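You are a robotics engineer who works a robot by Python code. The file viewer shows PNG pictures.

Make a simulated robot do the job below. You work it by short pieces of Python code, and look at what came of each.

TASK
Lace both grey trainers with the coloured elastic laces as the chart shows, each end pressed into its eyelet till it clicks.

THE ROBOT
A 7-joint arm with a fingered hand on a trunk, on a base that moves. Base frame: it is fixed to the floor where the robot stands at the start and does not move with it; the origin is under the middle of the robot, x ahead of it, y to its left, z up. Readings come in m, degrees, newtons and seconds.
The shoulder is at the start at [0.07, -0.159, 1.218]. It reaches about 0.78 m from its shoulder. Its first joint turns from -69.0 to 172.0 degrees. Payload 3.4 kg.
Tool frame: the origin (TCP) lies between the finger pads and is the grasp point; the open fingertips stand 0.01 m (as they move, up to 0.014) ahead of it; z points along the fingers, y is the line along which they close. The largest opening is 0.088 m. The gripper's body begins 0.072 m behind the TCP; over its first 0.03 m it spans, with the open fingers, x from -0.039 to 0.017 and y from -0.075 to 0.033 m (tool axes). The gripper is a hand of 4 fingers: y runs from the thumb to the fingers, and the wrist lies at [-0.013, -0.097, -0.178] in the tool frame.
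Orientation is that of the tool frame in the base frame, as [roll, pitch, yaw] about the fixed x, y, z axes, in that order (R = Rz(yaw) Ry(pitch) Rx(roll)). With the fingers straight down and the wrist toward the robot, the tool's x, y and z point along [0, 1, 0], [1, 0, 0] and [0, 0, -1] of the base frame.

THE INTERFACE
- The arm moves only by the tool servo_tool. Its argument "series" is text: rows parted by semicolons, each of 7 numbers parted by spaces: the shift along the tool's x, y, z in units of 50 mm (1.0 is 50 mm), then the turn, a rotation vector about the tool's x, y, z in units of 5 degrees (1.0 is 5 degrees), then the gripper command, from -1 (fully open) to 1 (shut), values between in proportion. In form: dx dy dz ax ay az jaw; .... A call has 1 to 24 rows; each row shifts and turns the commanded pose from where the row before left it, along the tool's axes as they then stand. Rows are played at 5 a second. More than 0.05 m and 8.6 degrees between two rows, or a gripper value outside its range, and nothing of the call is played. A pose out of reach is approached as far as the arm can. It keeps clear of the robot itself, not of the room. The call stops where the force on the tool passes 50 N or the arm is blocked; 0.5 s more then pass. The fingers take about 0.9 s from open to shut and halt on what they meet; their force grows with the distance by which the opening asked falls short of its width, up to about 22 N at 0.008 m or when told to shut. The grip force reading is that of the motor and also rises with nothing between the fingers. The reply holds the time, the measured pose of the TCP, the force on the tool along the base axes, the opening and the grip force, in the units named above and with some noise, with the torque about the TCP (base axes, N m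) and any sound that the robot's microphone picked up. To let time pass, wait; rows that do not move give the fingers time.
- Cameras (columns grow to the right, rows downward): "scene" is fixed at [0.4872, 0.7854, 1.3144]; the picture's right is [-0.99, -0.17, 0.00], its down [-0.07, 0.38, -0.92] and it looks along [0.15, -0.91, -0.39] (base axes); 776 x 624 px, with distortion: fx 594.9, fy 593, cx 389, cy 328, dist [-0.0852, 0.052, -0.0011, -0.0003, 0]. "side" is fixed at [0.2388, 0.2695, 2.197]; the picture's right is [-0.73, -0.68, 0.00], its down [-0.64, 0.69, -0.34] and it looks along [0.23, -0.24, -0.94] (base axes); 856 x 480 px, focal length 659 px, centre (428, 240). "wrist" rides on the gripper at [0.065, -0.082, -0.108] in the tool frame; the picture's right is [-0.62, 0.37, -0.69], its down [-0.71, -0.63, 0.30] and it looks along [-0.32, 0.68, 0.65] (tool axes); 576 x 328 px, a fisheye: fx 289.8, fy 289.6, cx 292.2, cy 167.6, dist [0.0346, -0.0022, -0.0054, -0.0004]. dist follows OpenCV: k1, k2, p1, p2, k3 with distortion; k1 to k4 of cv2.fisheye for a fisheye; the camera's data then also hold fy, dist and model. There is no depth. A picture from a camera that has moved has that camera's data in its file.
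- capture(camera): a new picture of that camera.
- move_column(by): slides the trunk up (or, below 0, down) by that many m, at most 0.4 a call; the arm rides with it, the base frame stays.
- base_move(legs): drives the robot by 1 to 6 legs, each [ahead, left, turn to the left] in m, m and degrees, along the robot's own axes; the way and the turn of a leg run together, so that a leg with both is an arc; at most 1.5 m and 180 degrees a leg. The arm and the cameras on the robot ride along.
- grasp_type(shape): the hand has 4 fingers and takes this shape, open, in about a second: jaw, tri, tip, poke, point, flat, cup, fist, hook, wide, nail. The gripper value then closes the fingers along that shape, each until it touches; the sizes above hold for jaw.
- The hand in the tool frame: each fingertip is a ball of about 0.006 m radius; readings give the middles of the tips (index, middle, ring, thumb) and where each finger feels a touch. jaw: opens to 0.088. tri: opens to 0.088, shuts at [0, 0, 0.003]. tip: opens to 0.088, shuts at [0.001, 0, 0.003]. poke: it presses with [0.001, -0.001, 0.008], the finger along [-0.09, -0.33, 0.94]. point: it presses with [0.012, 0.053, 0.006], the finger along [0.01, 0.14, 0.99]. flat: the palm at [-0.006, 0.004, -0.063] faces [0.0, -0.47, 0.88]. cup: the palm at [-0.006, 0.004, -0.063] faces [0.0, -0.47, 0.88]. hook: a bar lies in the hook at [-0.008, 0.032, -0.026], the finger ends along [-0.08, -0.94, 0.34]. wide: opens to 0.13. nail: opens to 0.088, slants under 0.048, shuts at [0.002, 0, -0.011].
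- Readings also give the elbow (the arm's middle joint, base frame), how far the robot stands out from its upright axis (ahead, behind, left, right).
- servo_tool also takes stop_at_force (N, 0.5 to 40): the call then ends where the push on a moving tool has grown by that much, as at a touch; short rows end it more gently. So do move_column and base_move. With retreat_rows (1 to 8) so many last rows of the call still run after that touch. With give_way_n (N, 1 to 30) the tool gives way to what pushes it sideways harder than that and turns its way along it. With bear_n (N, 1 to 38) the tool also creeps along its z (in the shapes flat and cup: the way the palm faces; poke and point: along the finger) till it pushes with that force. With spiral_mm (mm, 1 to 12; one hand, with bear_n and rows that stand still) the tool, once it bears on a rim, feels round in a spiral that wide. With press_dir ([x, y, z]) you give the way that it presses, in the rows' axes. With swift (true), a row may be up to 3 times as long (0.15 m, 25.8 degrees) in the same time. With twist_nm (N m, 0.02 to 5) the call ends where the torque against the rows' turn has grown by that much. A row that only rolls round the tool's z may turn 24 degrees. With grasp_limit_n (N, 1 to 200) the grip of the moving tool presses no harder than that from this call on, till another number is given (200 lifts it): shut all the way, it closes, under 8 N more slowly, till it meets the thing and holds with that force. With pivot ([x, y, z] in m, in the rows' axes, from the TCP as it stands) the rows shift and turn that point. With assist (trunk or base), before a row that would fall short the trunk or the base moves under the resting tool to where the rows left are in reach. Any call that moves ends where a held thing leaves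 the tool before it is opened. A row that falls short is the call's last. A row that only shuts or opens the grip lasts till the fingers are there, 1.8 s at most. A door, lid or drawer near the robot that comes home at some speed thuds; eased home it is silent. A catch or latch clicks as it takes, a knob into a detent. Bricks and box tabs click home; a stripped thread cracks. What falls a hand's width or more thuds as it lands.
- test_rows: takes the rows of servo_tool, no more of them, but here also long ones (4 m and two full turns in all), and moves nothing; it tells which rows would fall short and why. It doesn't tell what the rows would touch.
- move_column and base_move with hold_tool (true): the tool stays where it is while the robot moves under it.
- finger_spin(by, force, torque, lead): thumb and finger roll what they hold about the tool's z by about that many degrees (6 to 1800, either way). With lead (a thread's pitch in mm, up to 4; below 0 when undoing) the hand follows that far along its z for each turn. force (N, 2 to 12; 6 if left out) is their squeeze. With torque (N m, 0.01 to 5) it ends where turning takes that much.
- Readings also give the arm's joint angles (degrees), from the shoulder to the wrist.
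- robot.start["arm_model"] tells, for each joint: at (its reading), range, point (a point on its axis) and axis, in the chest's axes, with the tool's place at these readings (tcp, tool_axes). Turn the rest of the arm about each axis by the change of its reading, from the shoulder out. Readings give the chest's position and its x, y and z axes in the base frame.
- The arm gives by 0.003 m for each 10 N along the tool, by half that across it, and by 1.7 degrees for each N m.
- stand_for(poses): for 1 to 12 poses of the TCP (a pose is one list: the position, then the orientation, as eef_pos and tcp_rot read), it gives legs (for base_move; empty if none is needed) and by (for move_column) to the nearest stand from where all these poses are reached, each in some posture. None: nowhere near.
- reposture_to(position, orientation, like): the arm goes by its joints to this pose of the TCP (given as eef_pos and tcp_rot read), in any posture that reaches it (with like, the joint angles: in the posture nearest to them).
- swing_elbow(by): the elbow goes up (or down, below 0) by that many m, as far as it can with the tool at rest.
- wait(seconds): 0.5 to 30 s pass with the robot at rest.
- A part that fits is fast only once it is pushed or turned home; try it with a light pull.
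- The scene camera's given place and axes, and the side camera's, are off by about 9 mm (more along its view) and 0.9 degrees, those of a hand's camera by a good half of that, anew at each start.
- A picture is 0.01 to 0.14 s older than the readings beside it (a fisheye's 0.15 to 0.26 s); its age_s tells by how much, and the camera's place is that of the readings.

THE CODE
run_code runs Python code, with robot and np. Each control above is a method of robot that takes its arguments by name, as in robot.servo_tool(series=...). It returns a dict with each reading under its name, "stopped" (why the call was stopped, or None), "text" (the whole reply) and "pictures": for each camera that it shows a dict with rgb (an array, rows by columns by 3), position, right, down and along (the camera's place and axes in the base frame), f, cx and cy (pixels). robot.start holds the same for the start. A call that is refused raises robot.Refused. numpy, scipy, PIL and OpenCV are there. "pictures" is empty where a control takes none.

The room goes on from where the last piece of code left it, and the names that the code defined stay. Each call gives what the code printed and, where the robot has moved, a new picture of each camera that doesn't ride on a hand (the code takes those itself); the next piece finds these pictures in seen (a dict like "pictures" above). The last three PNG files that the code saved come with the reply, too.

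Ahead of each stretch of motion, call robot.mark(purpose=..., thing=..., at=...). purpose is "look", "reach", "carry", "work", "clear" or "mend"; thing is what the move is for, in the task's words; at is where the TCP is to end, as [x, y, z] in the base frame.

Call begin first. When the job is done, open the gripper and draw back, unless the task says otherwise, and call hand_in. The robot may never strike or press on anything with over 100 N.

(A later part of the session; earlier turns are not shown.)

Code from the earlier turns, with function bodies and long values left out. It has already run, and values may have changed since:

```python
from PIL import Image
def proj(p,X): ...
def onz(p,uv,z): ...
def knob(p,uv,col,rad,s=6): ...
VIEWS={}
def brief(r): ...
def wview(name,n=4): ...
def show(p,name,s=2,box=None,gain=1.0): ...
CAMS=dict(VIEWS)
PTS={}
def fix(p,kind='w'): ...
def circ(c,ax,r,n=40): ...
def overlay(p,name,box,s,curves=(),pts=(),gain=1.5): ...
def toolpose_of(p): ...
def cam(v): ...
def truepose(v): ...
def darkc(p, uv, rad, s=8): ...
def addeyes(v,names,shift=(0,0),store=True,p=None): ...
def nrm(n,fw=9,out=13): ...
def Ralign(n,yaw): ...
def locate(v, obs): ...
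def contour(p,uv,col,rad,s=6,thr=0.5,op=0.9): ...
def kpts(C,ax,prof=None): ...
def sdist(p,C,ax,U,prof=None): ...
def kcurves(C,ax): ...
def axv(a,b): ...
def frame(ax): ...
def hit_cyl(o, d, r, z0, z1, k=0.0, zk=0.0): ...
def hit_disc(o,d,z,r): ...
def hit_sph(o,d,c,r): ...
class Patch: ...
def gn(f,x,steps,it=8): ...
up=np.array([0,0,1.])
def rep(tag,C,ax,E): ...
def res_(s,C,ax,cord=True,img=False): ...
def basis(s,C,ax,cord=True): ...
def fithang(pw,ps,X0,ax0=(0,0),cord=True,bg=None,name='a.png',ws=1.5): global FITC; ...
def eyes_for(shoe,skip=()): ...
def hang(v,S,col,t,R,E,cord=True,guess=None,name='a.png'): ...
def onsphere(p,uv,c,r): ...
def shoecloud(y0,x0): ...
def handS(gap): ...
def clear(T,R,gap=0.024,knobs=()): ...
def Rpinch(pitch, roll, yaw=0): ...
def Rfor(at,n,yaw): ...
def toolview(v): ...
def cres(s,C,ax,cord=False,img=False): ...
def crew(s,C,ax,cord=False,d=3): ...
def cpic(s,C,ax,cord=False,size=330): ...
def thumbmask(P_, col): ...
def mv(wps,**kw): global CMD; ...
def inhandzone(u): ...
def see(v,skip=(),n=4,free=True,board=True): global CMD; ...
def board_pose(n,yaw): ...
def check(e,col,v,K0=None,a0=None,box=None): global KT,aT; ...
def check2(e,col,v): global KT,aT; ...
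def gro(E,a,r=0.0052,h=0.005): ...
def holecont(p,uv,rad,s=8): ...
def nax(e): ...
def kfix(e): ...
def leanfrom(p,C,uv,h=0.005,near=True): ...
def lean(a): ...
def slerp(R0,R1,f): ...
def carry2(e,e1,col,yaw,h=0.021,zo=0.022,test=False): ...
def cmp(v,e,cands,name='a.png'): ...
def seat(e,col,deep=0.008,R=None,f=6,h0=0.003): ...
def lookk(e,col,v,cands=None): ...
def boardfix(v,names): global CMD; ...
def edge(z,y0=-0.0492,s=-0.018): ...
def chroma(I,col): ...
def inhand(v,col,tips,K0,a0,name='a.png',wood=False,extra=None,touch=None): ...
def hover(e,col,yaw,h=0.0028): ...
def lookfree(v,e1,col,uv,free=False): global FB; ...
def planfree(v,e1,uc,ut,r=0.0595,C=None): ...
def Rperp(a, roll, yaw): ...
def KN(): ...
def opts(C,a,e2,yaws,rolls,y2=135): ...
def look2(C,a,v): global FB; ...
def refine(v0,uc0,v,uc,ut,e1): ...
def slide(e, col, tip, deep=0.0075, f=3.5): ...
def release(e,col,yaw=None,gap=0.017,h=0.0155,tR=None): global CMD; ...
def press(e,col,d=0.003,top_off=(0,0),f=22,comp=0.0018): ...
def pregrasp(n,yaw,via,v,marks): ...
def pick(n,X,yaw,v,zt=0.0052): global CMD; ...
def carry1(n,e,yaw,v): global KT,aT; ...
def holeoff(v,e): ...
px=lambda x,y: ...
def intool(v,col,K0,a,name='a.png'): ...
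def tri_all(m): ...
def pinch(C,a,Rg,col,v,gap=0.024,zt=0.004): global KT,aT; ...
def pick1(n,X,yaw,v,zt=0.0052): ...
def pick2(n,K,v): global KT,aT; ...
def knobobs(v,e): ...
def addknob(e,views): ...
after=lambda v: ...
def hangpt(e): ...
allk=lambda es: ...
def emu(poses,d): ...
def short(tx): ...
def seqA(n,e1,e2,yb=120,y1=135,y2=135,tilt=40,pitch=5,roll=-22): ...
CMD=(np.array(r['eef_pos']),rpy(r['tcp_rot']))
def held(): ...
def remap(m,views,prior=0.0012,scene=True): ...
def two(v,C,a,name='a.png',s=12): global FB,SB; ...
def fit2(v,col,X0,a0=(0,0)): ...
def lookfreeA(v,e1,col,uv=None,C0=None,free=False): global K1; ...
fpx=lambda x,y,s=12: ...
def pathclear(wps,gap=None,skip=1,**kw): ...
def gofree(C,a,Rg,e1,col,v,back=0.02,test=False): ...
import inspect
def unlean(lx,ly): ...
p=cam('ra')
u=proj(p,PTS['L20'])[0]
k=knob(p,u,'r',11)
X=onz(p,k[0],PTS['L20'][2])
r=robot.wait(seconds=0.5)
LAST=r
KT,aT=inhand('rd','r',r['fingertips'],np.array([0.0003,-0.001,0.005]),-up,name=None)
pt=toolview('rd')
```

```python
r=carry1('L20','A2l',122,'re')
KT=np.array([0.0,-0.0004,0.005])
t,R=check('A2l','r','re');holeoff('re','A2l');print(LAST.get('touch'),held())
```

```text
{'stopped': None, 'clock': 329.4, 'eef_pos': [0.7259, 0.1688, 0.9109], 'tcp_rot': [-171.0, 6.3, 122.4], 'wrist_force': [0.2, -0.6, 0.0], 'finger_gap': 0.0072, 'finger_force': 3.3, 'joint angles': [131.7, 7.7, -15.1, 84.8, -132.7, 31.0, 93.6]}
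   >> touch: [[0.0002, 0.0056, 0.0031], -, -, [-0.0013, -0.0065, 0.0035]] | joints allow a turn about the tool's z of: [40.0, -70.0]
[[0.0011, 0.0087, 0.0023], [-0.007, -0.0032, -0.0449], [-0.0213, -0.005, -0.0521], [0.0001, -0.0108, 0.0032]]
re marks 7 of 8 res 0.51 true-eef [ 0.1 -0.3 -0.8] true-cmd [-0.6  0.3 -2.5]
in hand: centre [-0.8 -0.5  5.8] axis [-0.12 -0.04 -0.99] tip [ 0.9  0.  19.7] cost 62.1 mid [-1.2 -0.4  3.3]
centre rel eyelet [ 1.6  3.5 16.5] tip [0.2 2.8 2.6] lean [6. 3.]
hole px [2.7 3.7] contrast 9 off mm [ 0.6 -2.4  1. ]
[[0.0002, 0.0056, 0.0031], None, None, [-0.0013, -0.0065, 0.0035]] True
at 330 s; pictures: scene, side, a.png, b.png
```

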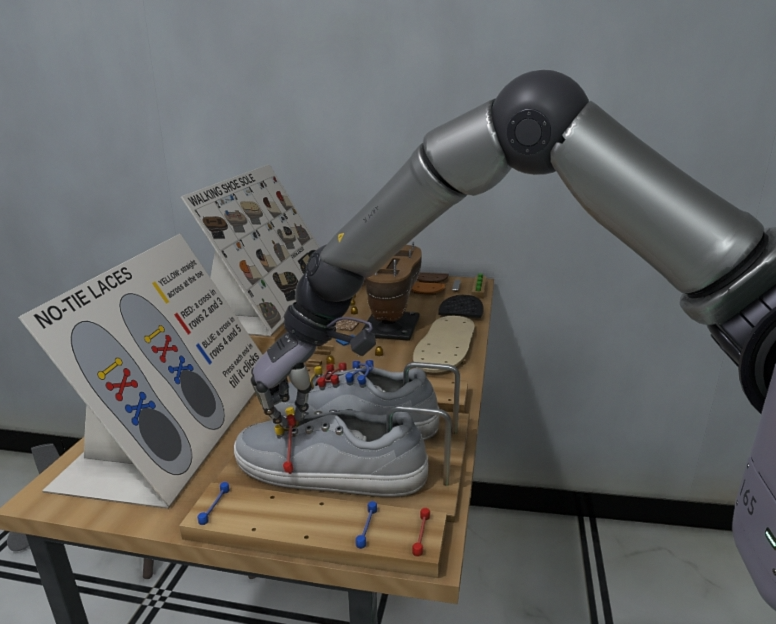

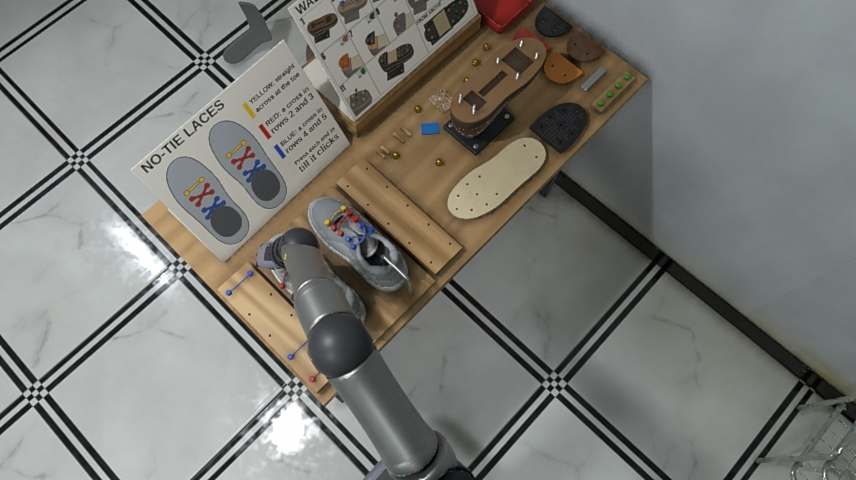

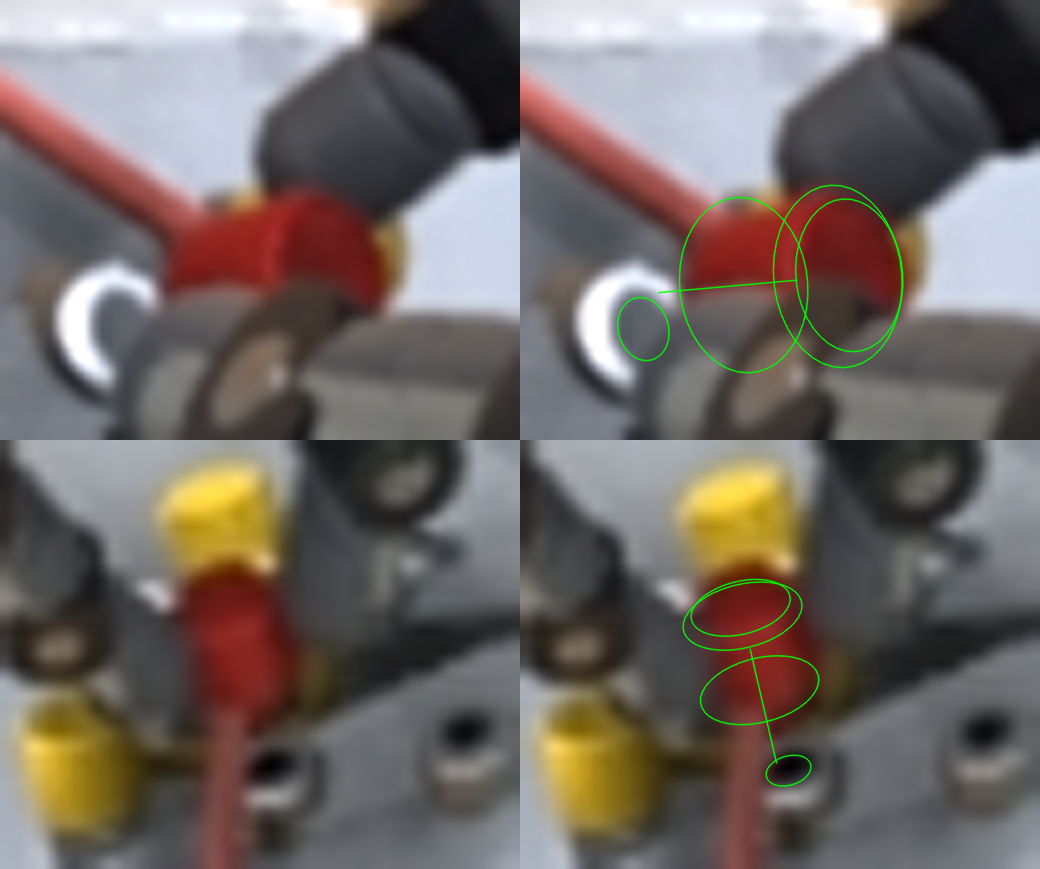

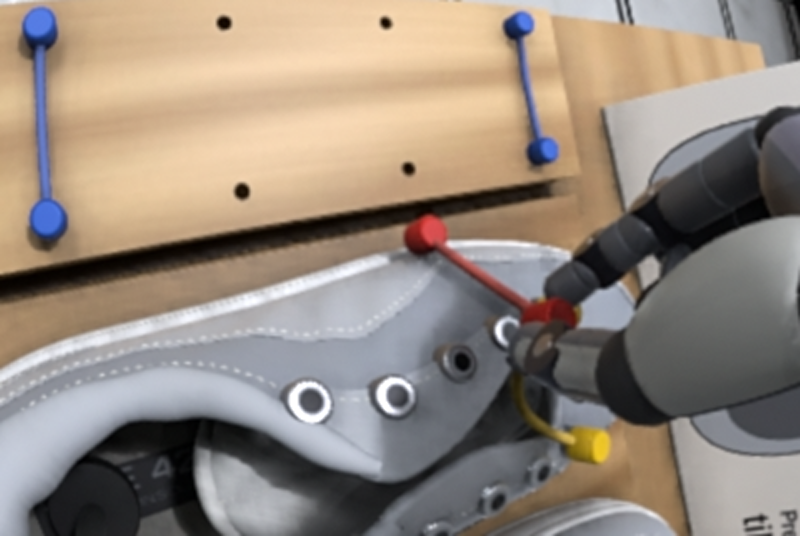

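```python
def cands(v,e,L):
    t,R=truepose(v);p=cam(v);q=fix(CAMS['s_'+v],'sc');E=PTS[e];u=proj(q,E)[0];b=(int(u[0])-13,int(u[1])-20,int(u[0])+13,int(u[1])+6);bw=(250,197,294,237);cols=[]
    cols.append(np.vstack([overlay(p,None,bw,7,gain=1.8),np.array(Image.fromarray(overlay(q,None,b,12,gain=1.6)).resize((308,308)))]))
    for K_,a_ in L:
        K_=np.array(K_)/1000;a_=np.array([a_[0],a_[1],-1.]);a_/=np.linalg.norm(a_);a=R@a_;K=t+R@K_;cs=kcurves(K,a)+[circ(E,nax(e),0.0023)]
        print(K_*1000,a_.round(2),'tip',((K-a*0.014-E)*1000).round(1),'lean',lean(a))
        cols.append(np.vstack([overlay(p,None,bw,7,cs,gain=1.8),np.array(Image.fromarray(overlay(q,None,b,12,cs,gain=1.6)).resize((308,308)))]))
    Image.fromarray(np.hstack(cols)).save('a.png')
cands('re','A2l',[((-0.9,-0.5,5.6),(0,-0.04)),((-1.2,-0.5,5.8),(0.06,-0.04)),((-0.5,-0.8,4.8),(0.03,-0.03))])
```

```text
[-0.9 -0.5  5.6] [ 0.   -0.04 -1.  ] tip [1.2 1.3 2.9] lean [2. 9.]
[-1.2 -0.5  5.8] [ 0.06 -0.04 -1.  ] tip [1.8 0.3 2.9] lean [ 0. 12.]
[-0.5 -0.8  4.8] [ 0.03 -0.03 -1.  ] tip [0.9 1.2 3.8] lean [ 2. 11.]
at 330 s; pictures: a.png
```

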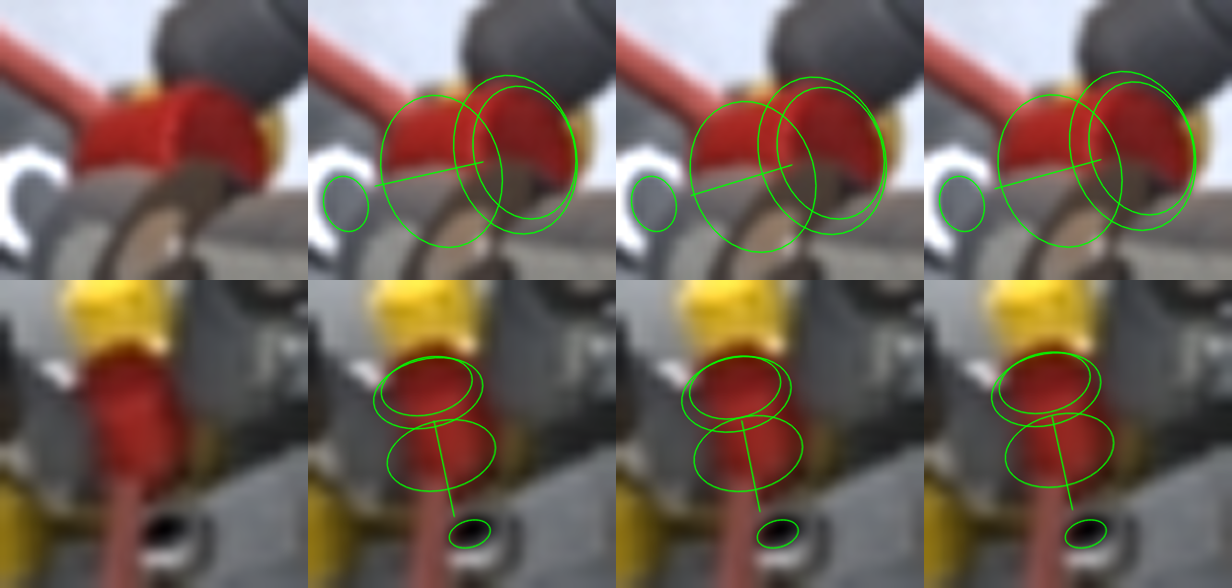

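```python
KT=np.array([-0.0011,-0.0005,0.0056]);aT=np.array([0.04,-0.04,-1]);aT/=np.linalg.norm(aT)
r=slide('A2l','r',[1.3,0.8,3.0],deep=0.0058,f=2.5)
t,R=check2('A2l','r','rf');print(LAST.get('touch'),held())
```

```text
{'stopped': "stopped in row 4: the force on the tool changed by as much as was asked; the commanded pose now lies on the row's line, as far along as the tool got", 'clock': 331.3, 'eef_pos': [0.7259, 0.1674, 0.9037], 'tcp_rot': [-171.0, 6.4, 122.4], 'wrist_force': [-0.6, -0.3, 1.9], 'finger_gap': 0.0088, 'finger_force': 3.6, 'joint angles': [130.9, 8.2, -14.8, 84.8, -132.1, 30.2, 92.5]}
   >> touch: [[0.0003, 0.0052, 0.0032], -, -, [-0.0011, -0.0066, 0.0028]] | joints allow a turn about the tool's z of: [40.0, -70.0] | stopped in row 4: the force on the tool changed by as much as was asked; the commanded pose now lies on the row's line, as far along as the tool got
tip by reading [ 1.3 -0.6 -4.2] [[0.0011, 0.0087, 0.0023], [-0.007, -0.0032, -0.0449], [-0.0213, -0.005, -0.0521], [0.0001, -0.0108, 0.0032]]
rf marks 6 of 7 res 0.63 true-eef [-0.8  0.3 -1. ] true-cmd [-0.8  0.3 -1. ]
in hand: centre [-0.9 -0.8  4.5] axis [-0.03 -0.02 -1.  ] tip [-0.4 -0.5 18.5] cost 59.2 mid [-1.  -0.7  3. ]
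centre rel eyelet [ 0.7  2.6 10.5] along 10.8 tip [-0.4  0.7 -3.3] lean [4. 8.]
[[0.0003, 0.0052, 0.0032], None, None, [-0.0011, -0.0066, 0.0028]] True
at 331 s; pictures: scene, side, a.png, b.png
```

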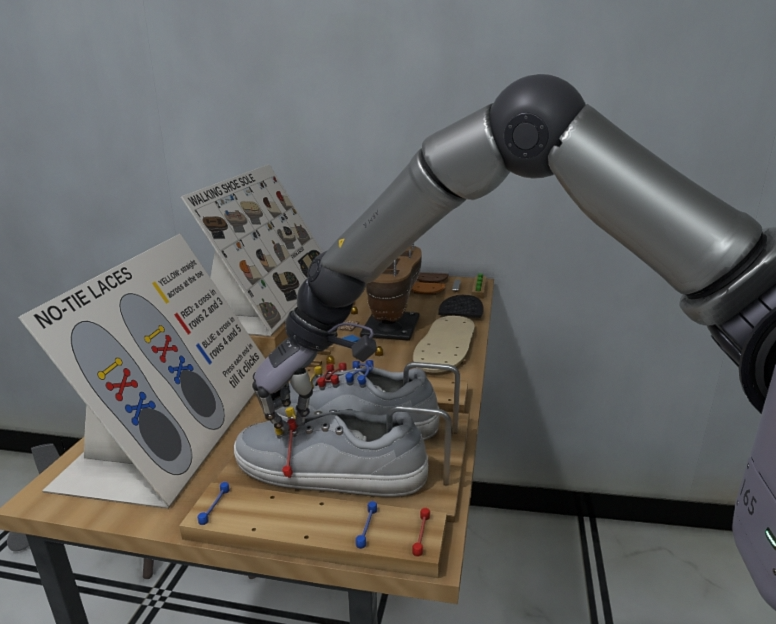

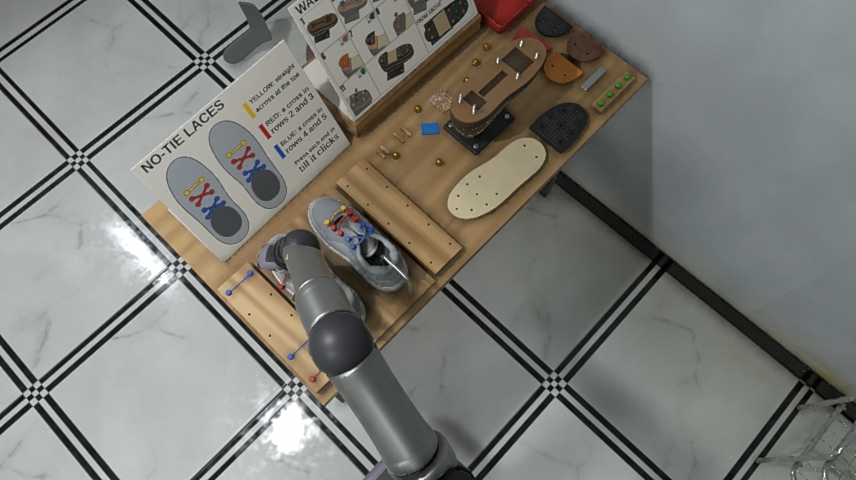

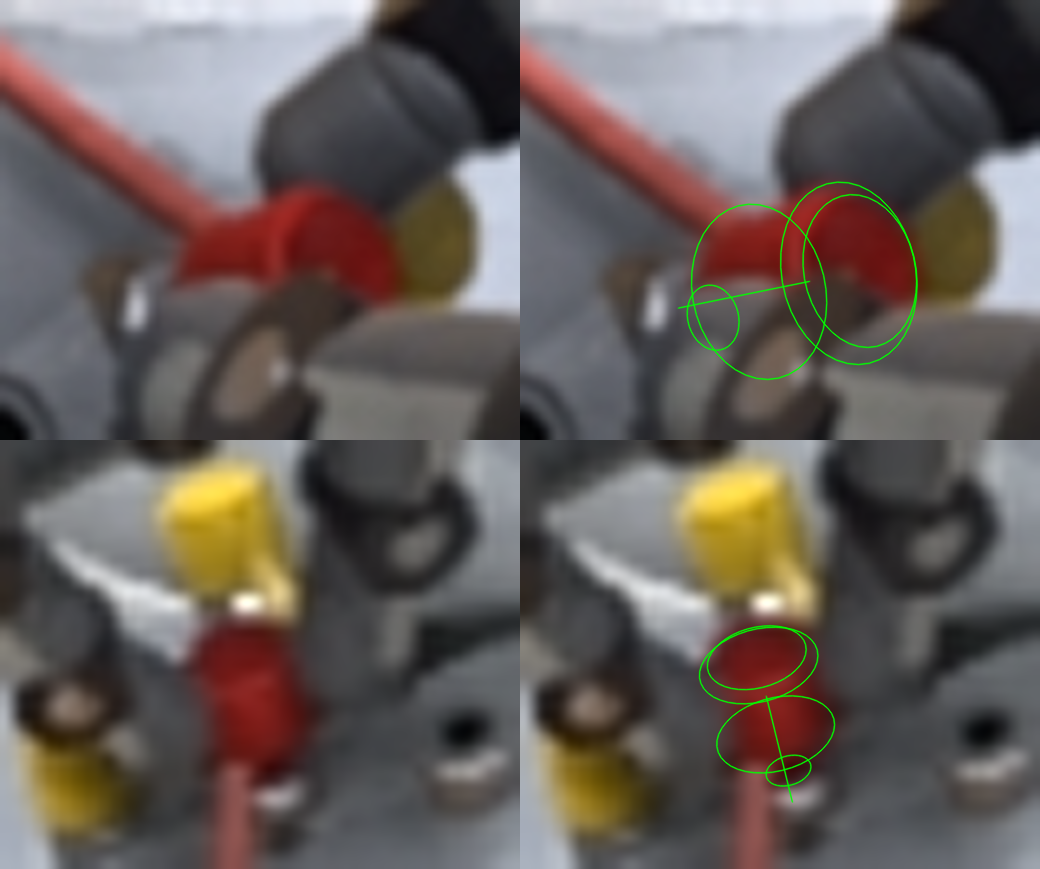

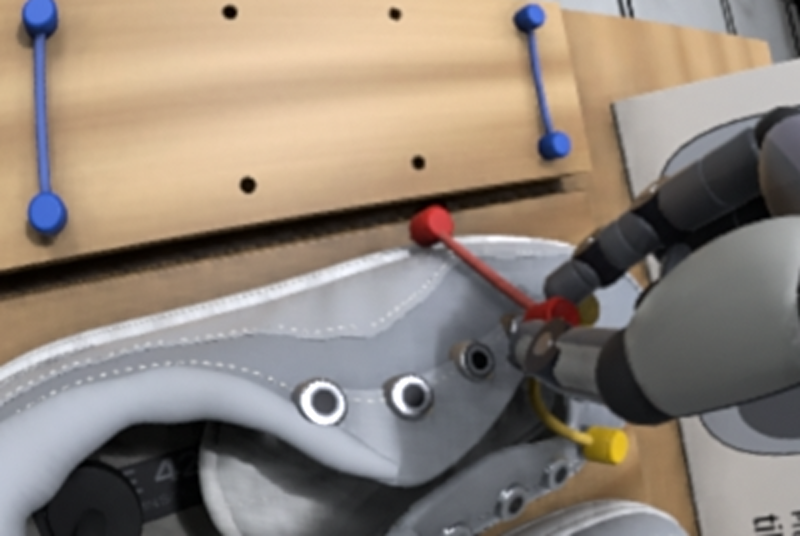

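```python
n=nax('A2l');T,R=CMD
r=mv([(T-n*0.0016,R,None)],v=0.001,ease=False,stop_at_force=2.5)
t,R=check2('A2l','r','rg');print(LAST.get('touch'),held())
```

```text
{'stopped': "stopped in row 2: the force on the tool changed by as much as was asked; the commanded pose now lies on the row's line, as far along as the tool got", 'clock': 332.7, 'eef_pos': [0.726, 0.1679, 0.9037], 'tcp_rot': [-171.0, 6.4, 122.4], 'wrist_force': [0.5, 0.2, 1.3], 'finger_gap': 0.0065, 'finger_force': 4.4, 'joint angles': [130.9, 8.1, -14.8, 84.8, -132.0, 30.2, 92.5]}
   >> touch: [[-0.0005, 0.0051, 0.0031], -, -, [-0.0009, -0.0058, 0.0031]] | joints allow a turn about the tool's z of: [40.0, -70.0] | stopped in row 2: the force on the tool changed by as much as was asked; the commanded pose now lies on the row's line, as far along as the tool got
rg marks 6 of 7 res 0.63 true-eef [-0.9  0.1 -1.1] true-cmd [-0.9  0.1 -1.1]
in hand: centre [-1.  -0.4  4.7] axis [-0.03 -0.02 -1.  ] tip [-0.6 -0.1 18.7] cost 56.0 mid [-1.7 -0.3  3.1]
centre rel eyelet [ 1.1  3.  10.2] along 10.6 tip [ 0.   1.1 -3.7] lean [4. 8.]
[[-0.0005, 0.0051, 0.0031], None, None, [-0.0009, -0.0058, 0.0031]] True
at 333 s; pictures: scene, side, a.png, b.png
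```

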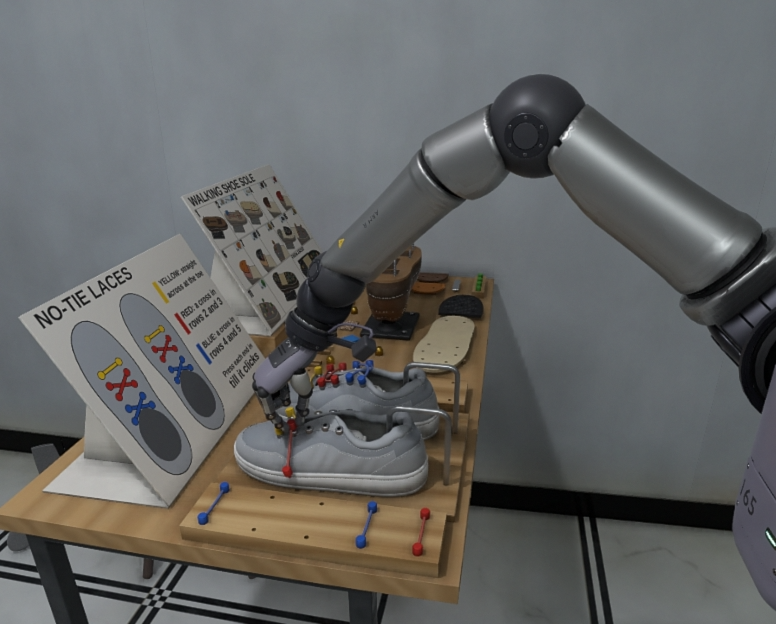

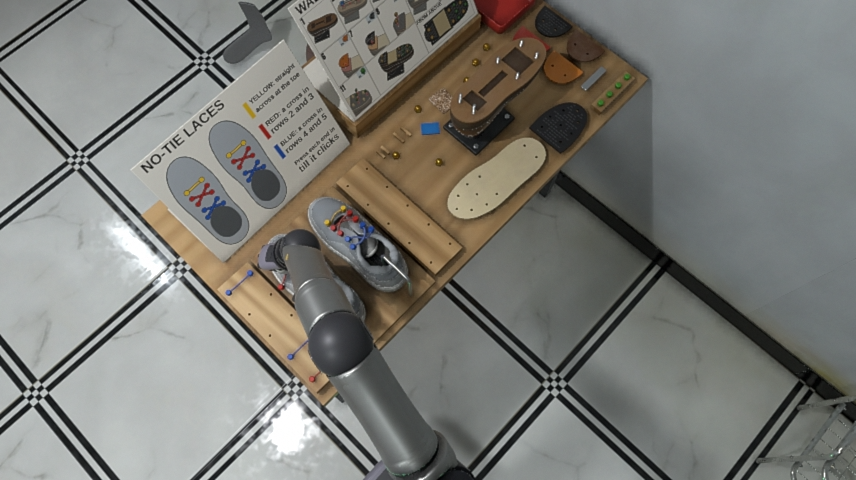

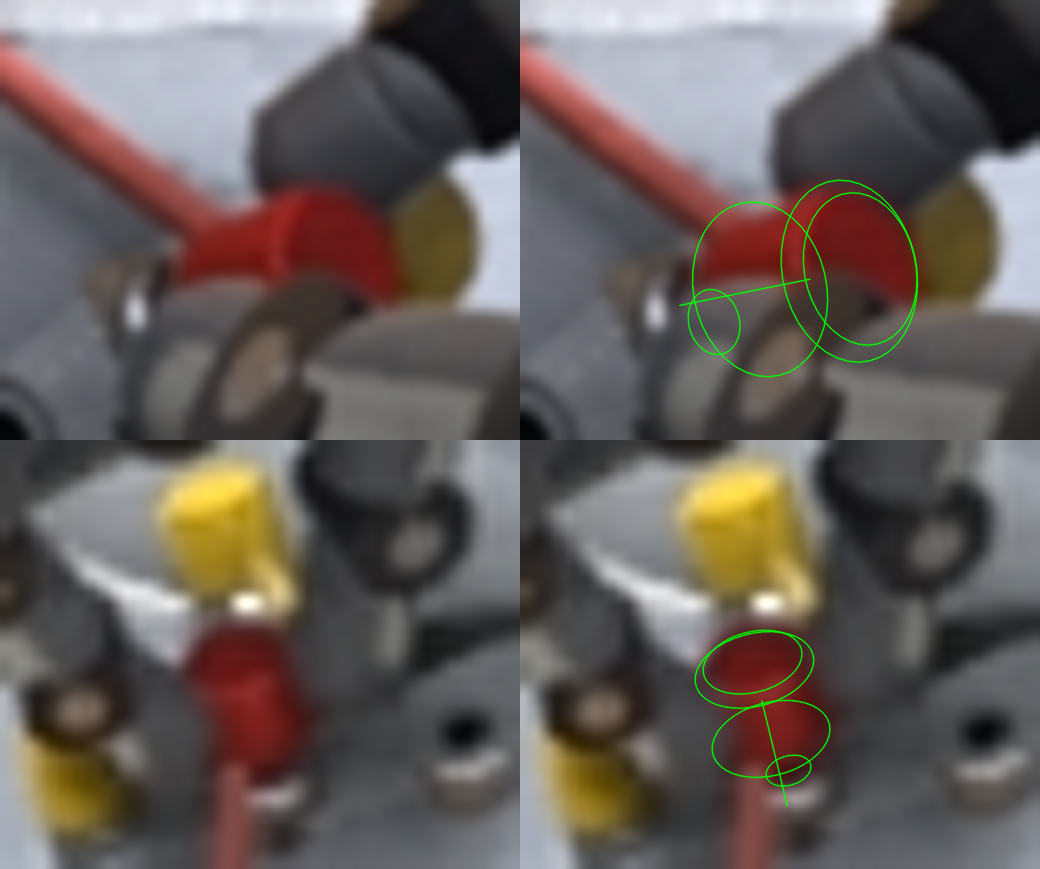

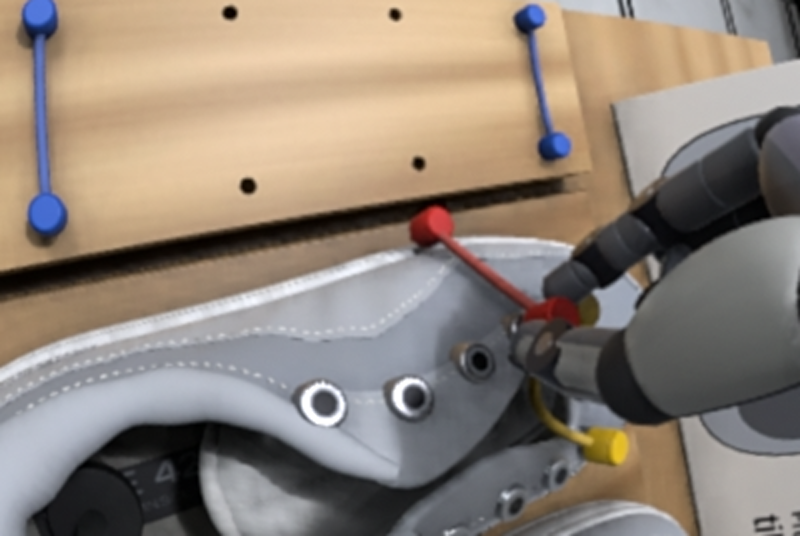

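```python
release('A2l','r',122,tR=(t,R))
lookk('A2l','r','rh')
```

```text
{'stopped': None, 'clock': 334.1, 'eef_pos': [0.7254, 0.167, 0.9041], 'tcp_rot': [-171.0, 6.2, 122.3], 'wrist_force': [-0.4, -0.8, -0.7], 'finger_gap': 0.0151, 'finger_force': 0.1, 'joint angles': [130.9, 8.3, -14.8, 84.8, -132.0, 30.2, 92.3]}
   >> joints allow a turn about the tool's z of: [40.0, -70.0]
{'stopped': None, 'clock': 335.5, 'eef_pos': [0.726, 0.1692, 0.9182], 'tcp_rot': [-171.0, 6.2, 122.3], 'wrist_force': [0.2, 0.8, 0.2], 'finger_gap': 0.0089, 'finger_force': 0.1, 'joint angles': [132.2, 6.9, -16.1, 84.5, -132.1, 32.2, 93.8]}
   >> joints allow a turn about the tool's z of: [40.0, -60.0]
{'stopped': None, 'clock': 336.7, 'eef_pos': [0.726, 0.1692, 0.9181], 'tcp_rot': [-171.0, 6.2, 122.3], 'wrist_force': [-0.5, 0.5, -0.8], 'finger_gap': 0.0001, 'finger_force': 5.9, 'joint angles': [132.2, 6.9, -16.1, 84.5, -132.1, 32.2, 93.8]}
   >> mean force: [0.07, -0.19, -0.1] | joints allow a turn about the tool's z of: [40.0, -60.0]
[[0.0028, 0.0032, 0.003], [-0.0078, -0.004, -0.0433], [-0.0201, -0.006, -0.0491], [-0.0001, -0.0059, 0.0024]]
rh marks 8 of 8 res 0.42 true-eef [ 0.9 -1.2 -1.5] true-cmd [-0.1 -0.2 -0.3]
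at 337 s; pictures: scene, side, b.png, a.png
```

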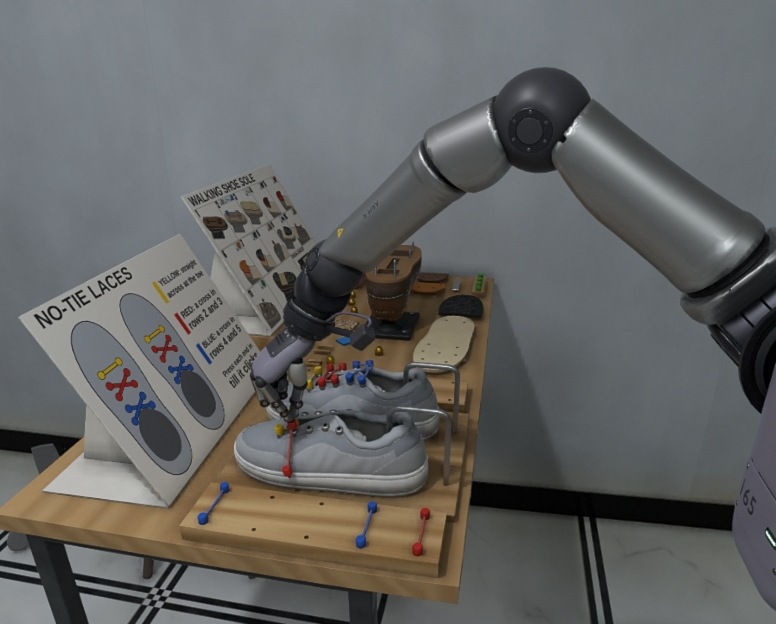

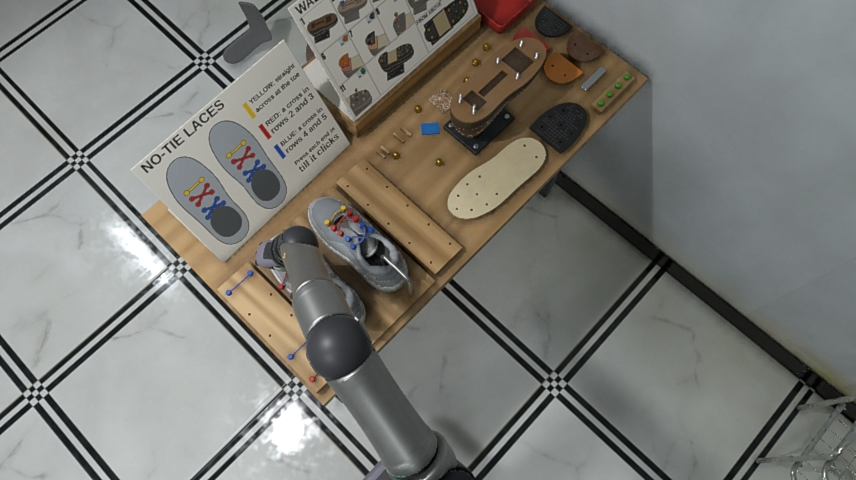

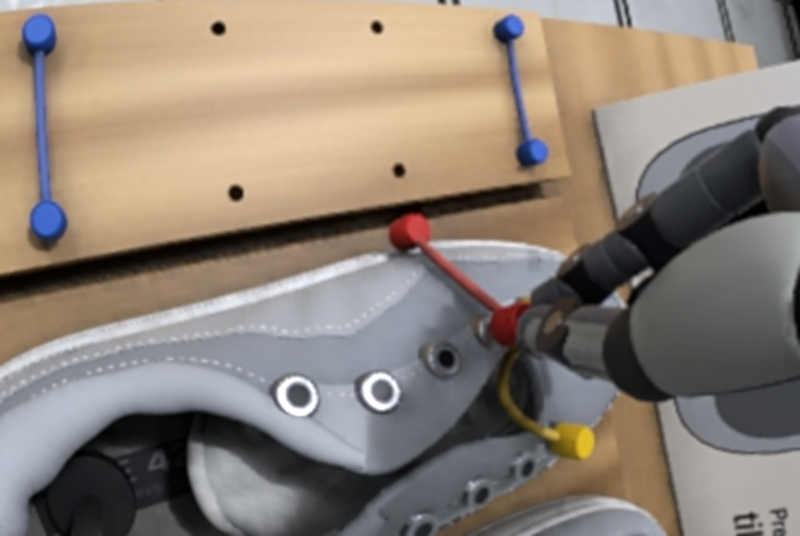

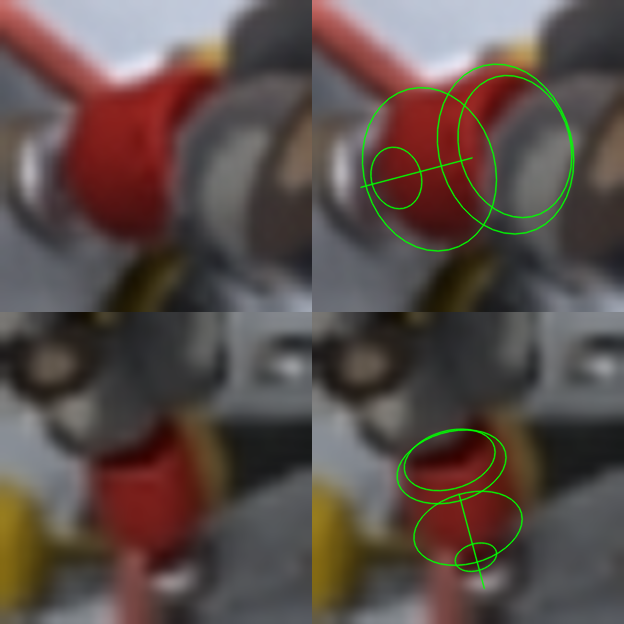

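```python
r=press('A2l','r',top_off=(0,0),d=0.003,comp=0.0022);print('snap' in r['text'])
wview('ri',4);show(VIEWS['ri'],'b.png',2,(0,60,400,328),gain=1.3)
```

```text
{'stopped': None, 'clock': 338.3, 'eef_pos': [0.7254, 0.1664, 0.9063], 'tcp_rot': [-171.2, 5.8, 122.5], 'wrist_force': [3.1, 4.8, 11.0], 'finger_gap': 0.0001, 'finger_force': 6.0, 'joint angles': [130.6, 8.2, -15.6, 83.8, -131.3, 31.8, 92.2]}
   >> touch: [[0.0013, 0.0028, 0.0069], -, -, -] | joints allow a turn about the tool's z of: [50.0, -70.0] | heard: snap
TCP above eyelet 18.7 [[0.0027, 0.003, 0.0023], [-0.0069, -0.0023, -0.0492], [-0.0211, -0.0045, -0.0548], [-0.0001, -0.0059, 0.0024]]
True
at 339 s; pictures: scene, side, b.png
```

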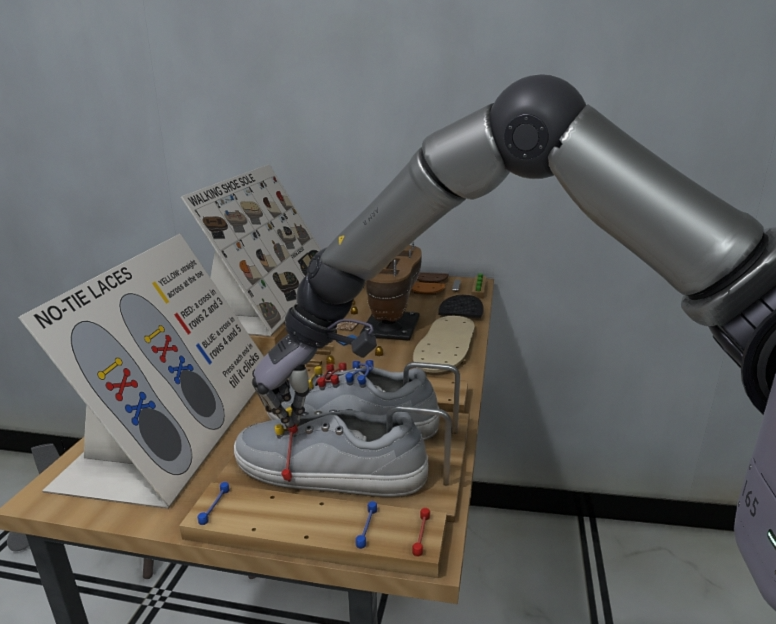

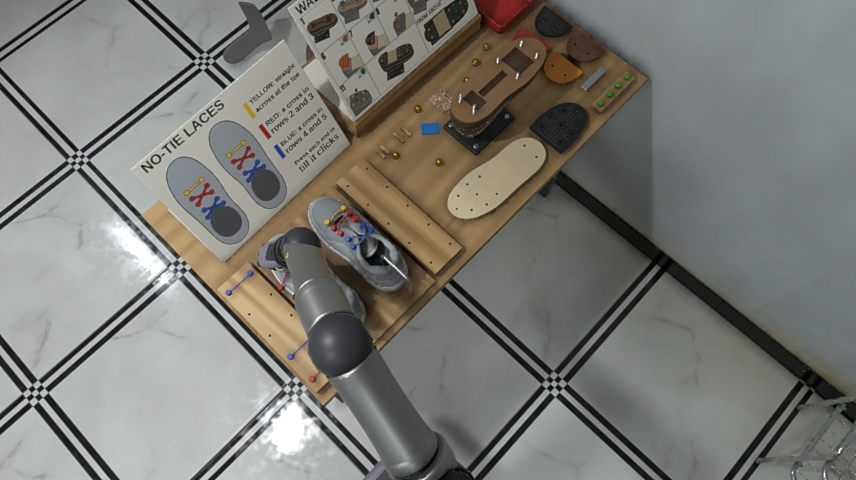

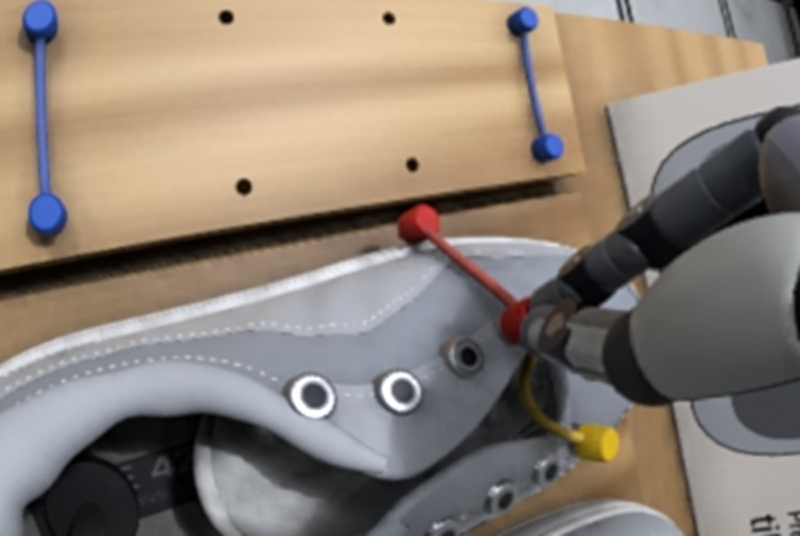

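```python
C,a=lookfreeA('rj','A2l','r',uv=(419/2,224/2+60))
```

```text
rj marks 8 of 8 res 0.47 true-eef [0.4 0.4 0. ] true-cmd [1.7 3.5 7.2]
tri [0.7252 0.1983 0.8424] [array([-0.1,  0. ]), array([-0., -0.])]
[([8.0, -2.0], 84), ([6.0, -1.0], 84), ([6.0, -2.0], 85), ([-2.0, -1.0], 103)]
[0.7256 0.1972 0.8425] lean [ 8. -2.] cord 60.5
at 340 s; pictures: a.png
```

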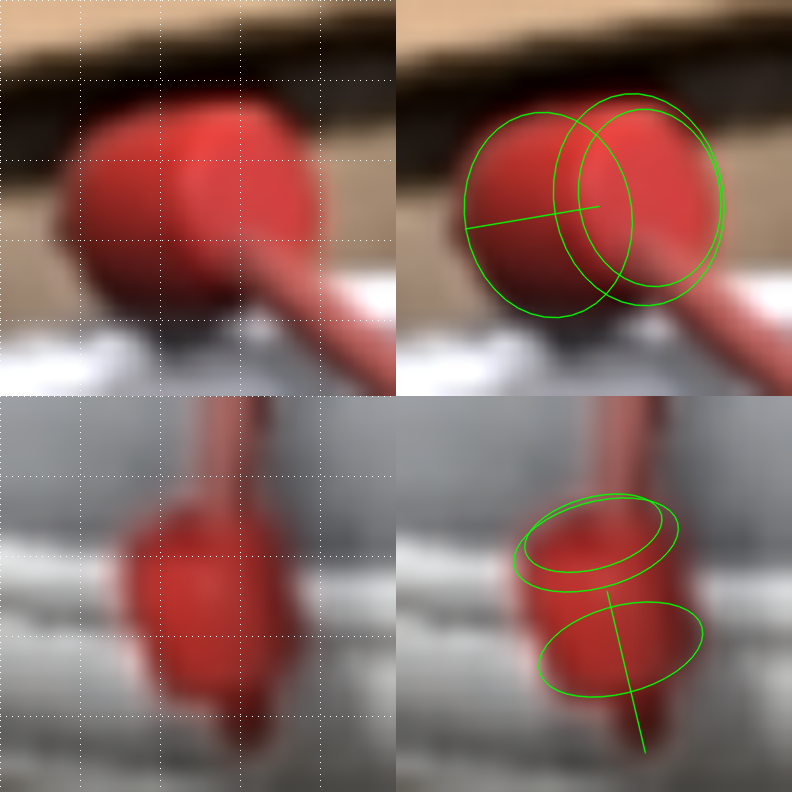

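```python
opts(C,a,'A3r',[-6,-2,2],[-14,-18,-22,-26],y2=130)
for yw in (-6,-2,2):
    Rg,pt=Rperp(a,-20,yw);print(yw,pt);gofree(C,a,Rg,'A2l','r','rk',test=True)
```

```text
-6 -14 pitch -8 {'itip': 1, 'idip': 7, 'ttip': 5, 'ringk': 0} [-0.27  0.01 -0.96] | {'itip': 3, 'ttip': 1}
-6 -18 pitch -8 {'itip': 1, 'idip': 8, 'ttip': 5, 'ringk': 3} [-0.33  0.01 -0.94] | {'itip': 3, 'ttip': 1}
-6 -22 pitch -8 {'itip': 1, 'ttip': 5, 'ringk': 7} [-0.4   0.01 -0.92] | {'itip': 3, 'ttip': 1}
-6 -26 pitch -8 {'itip': 1, 'ttip': 5} [-0.46  0.01 -0.89] | {'itip': 3, 'ttip': 1}
-2 -14 pitch -8 {'itip': 3, 'ttip': 4, 'tip': 8, 'ringk': 3} [-0.28  0.   -0.96] | {'itip': 3, 'ttip': 1}
-2 -18 pitch -8 {'itip': 3, 'ttip': 4, 'ringk': 6} [-0.34  0.   -0.94] | {'itip': 3, 'ttip': 1}
-2 -22 pitch -8 {'itip': 3, 'ttip': 4} [-0.41  0.   -0.91] | {'itip': 3, 'ttip': 1}
-2 -26 pitch -8 {'itip': 3, 'ttip': 4} [-0.47  0.   -0.88] | {'itip': 3, 'ttip': 1}
2 -14 pitch -8 {'itip': 4, 'ttip': 3, 'tip': 7, 'ringk': 5} [-0.29  0.   -0.96] | {'itip': 3, 'ttip': 1}
2 -18 pitch -8 {'itip': 4, 'ttip': 3, 'tip': 8, 'ringk': 8} [-0.35  0.   -0.94] | {'itip': 3, 'ttip': 1}
2 -22 pitch -8 {'itip': 4, 'ttip': 3} [-0.42  0.   -0.91] | {'itip': 3, 'ttip': 1}
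2 -26 pitch -8 {'itip': 4, 'ttip': 3} [-0.48  0.   -0.88] | {'itip': 3, 'ttip': 1}
-6 -8
path {} end {'itip': 2, 'idip': 9, 'ttip': 6, 'ringk': 6} [-0.37  0.01 -0.93]
ok
-2 -8
path {} end {'itip': 3, 'idip': 11, 'ttip': 5, 'tip': 10, 'ringk': 8} [-0.38  0.   -0.93]
ok
2 -8
path {} end {'itip': 4, 'ttip': 4, 'tip': 9, 'ringk': 10} [-0.38  0.   -0.92]
ok
at 340 s; pictures: scene, side
```

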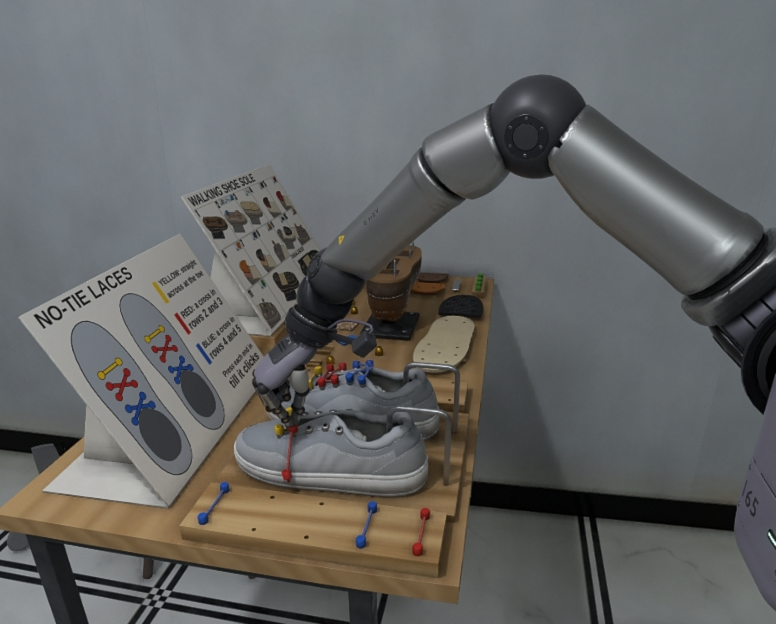

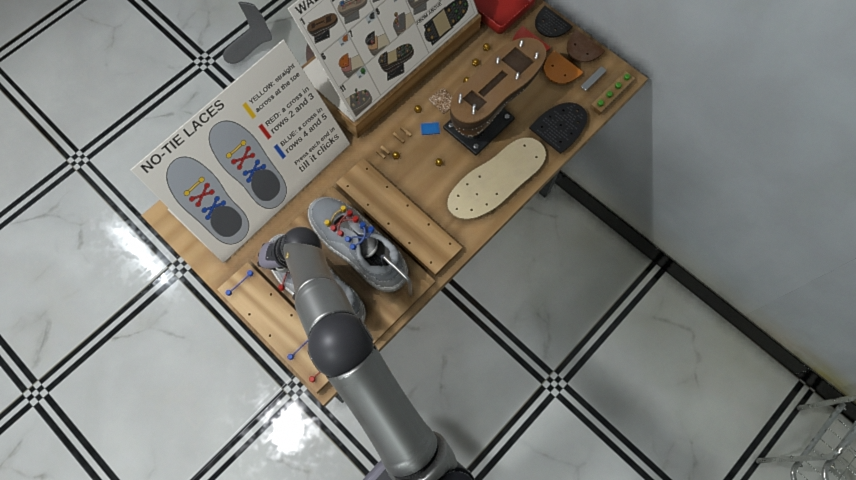

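```python
Rg=Rpinch(-7,-20,1)
if gofree(C,a,Rg,'A2l','r','rk'):
    C0_,a0_=C,a
    C,a=lookfreeA('rk','A2l','r',C0=C,free=True)
    show(VIEWS['rk'],'b.png',2,(0,60,400,328),gain=1.3)
```

```text
path {} end {'itip': 4, 'ttip': 4, 'tip': 9, 'ringk': 9} [-0.38  0.02 -0.92]
{'stopped': None, 'clock': 343.0, 'eef_pos': [0.7286, 0.2072, 0.8671], 'tcp_rot': [-172.2, 19.5, 93.9], 'wrist_force': [0.1, 0.6, -0.4], 'finger_gap': 0.0261, 'finger_force': 0.0, 'joint angles': [123.9, -20.6, -22.8, 92.2, -119.0, 10.6, 124.5]}
   >> joints allow a turn about the tool's z of: [0.0, -100.0]
rk marks 3 of 3 res 0.35 true-eef [ 0.7  0.1 -1.3] true-cmd [0.1 0.1 0.9]
tri [0.7234 0.2005 0.8445] [array([ 0.1, -0. ]), array([0., 0.])]
[([7.0, -0.0], 107), ([6.0, 0.0], 108), ([6.0, 0.0], 108), ([6.0, 0.0], 112)]
[0.7245 0.1979 0.8435] lean [ 7. -0.] cord 60.0
at 343 s; pictures: scene, side, a.png, b.png
```

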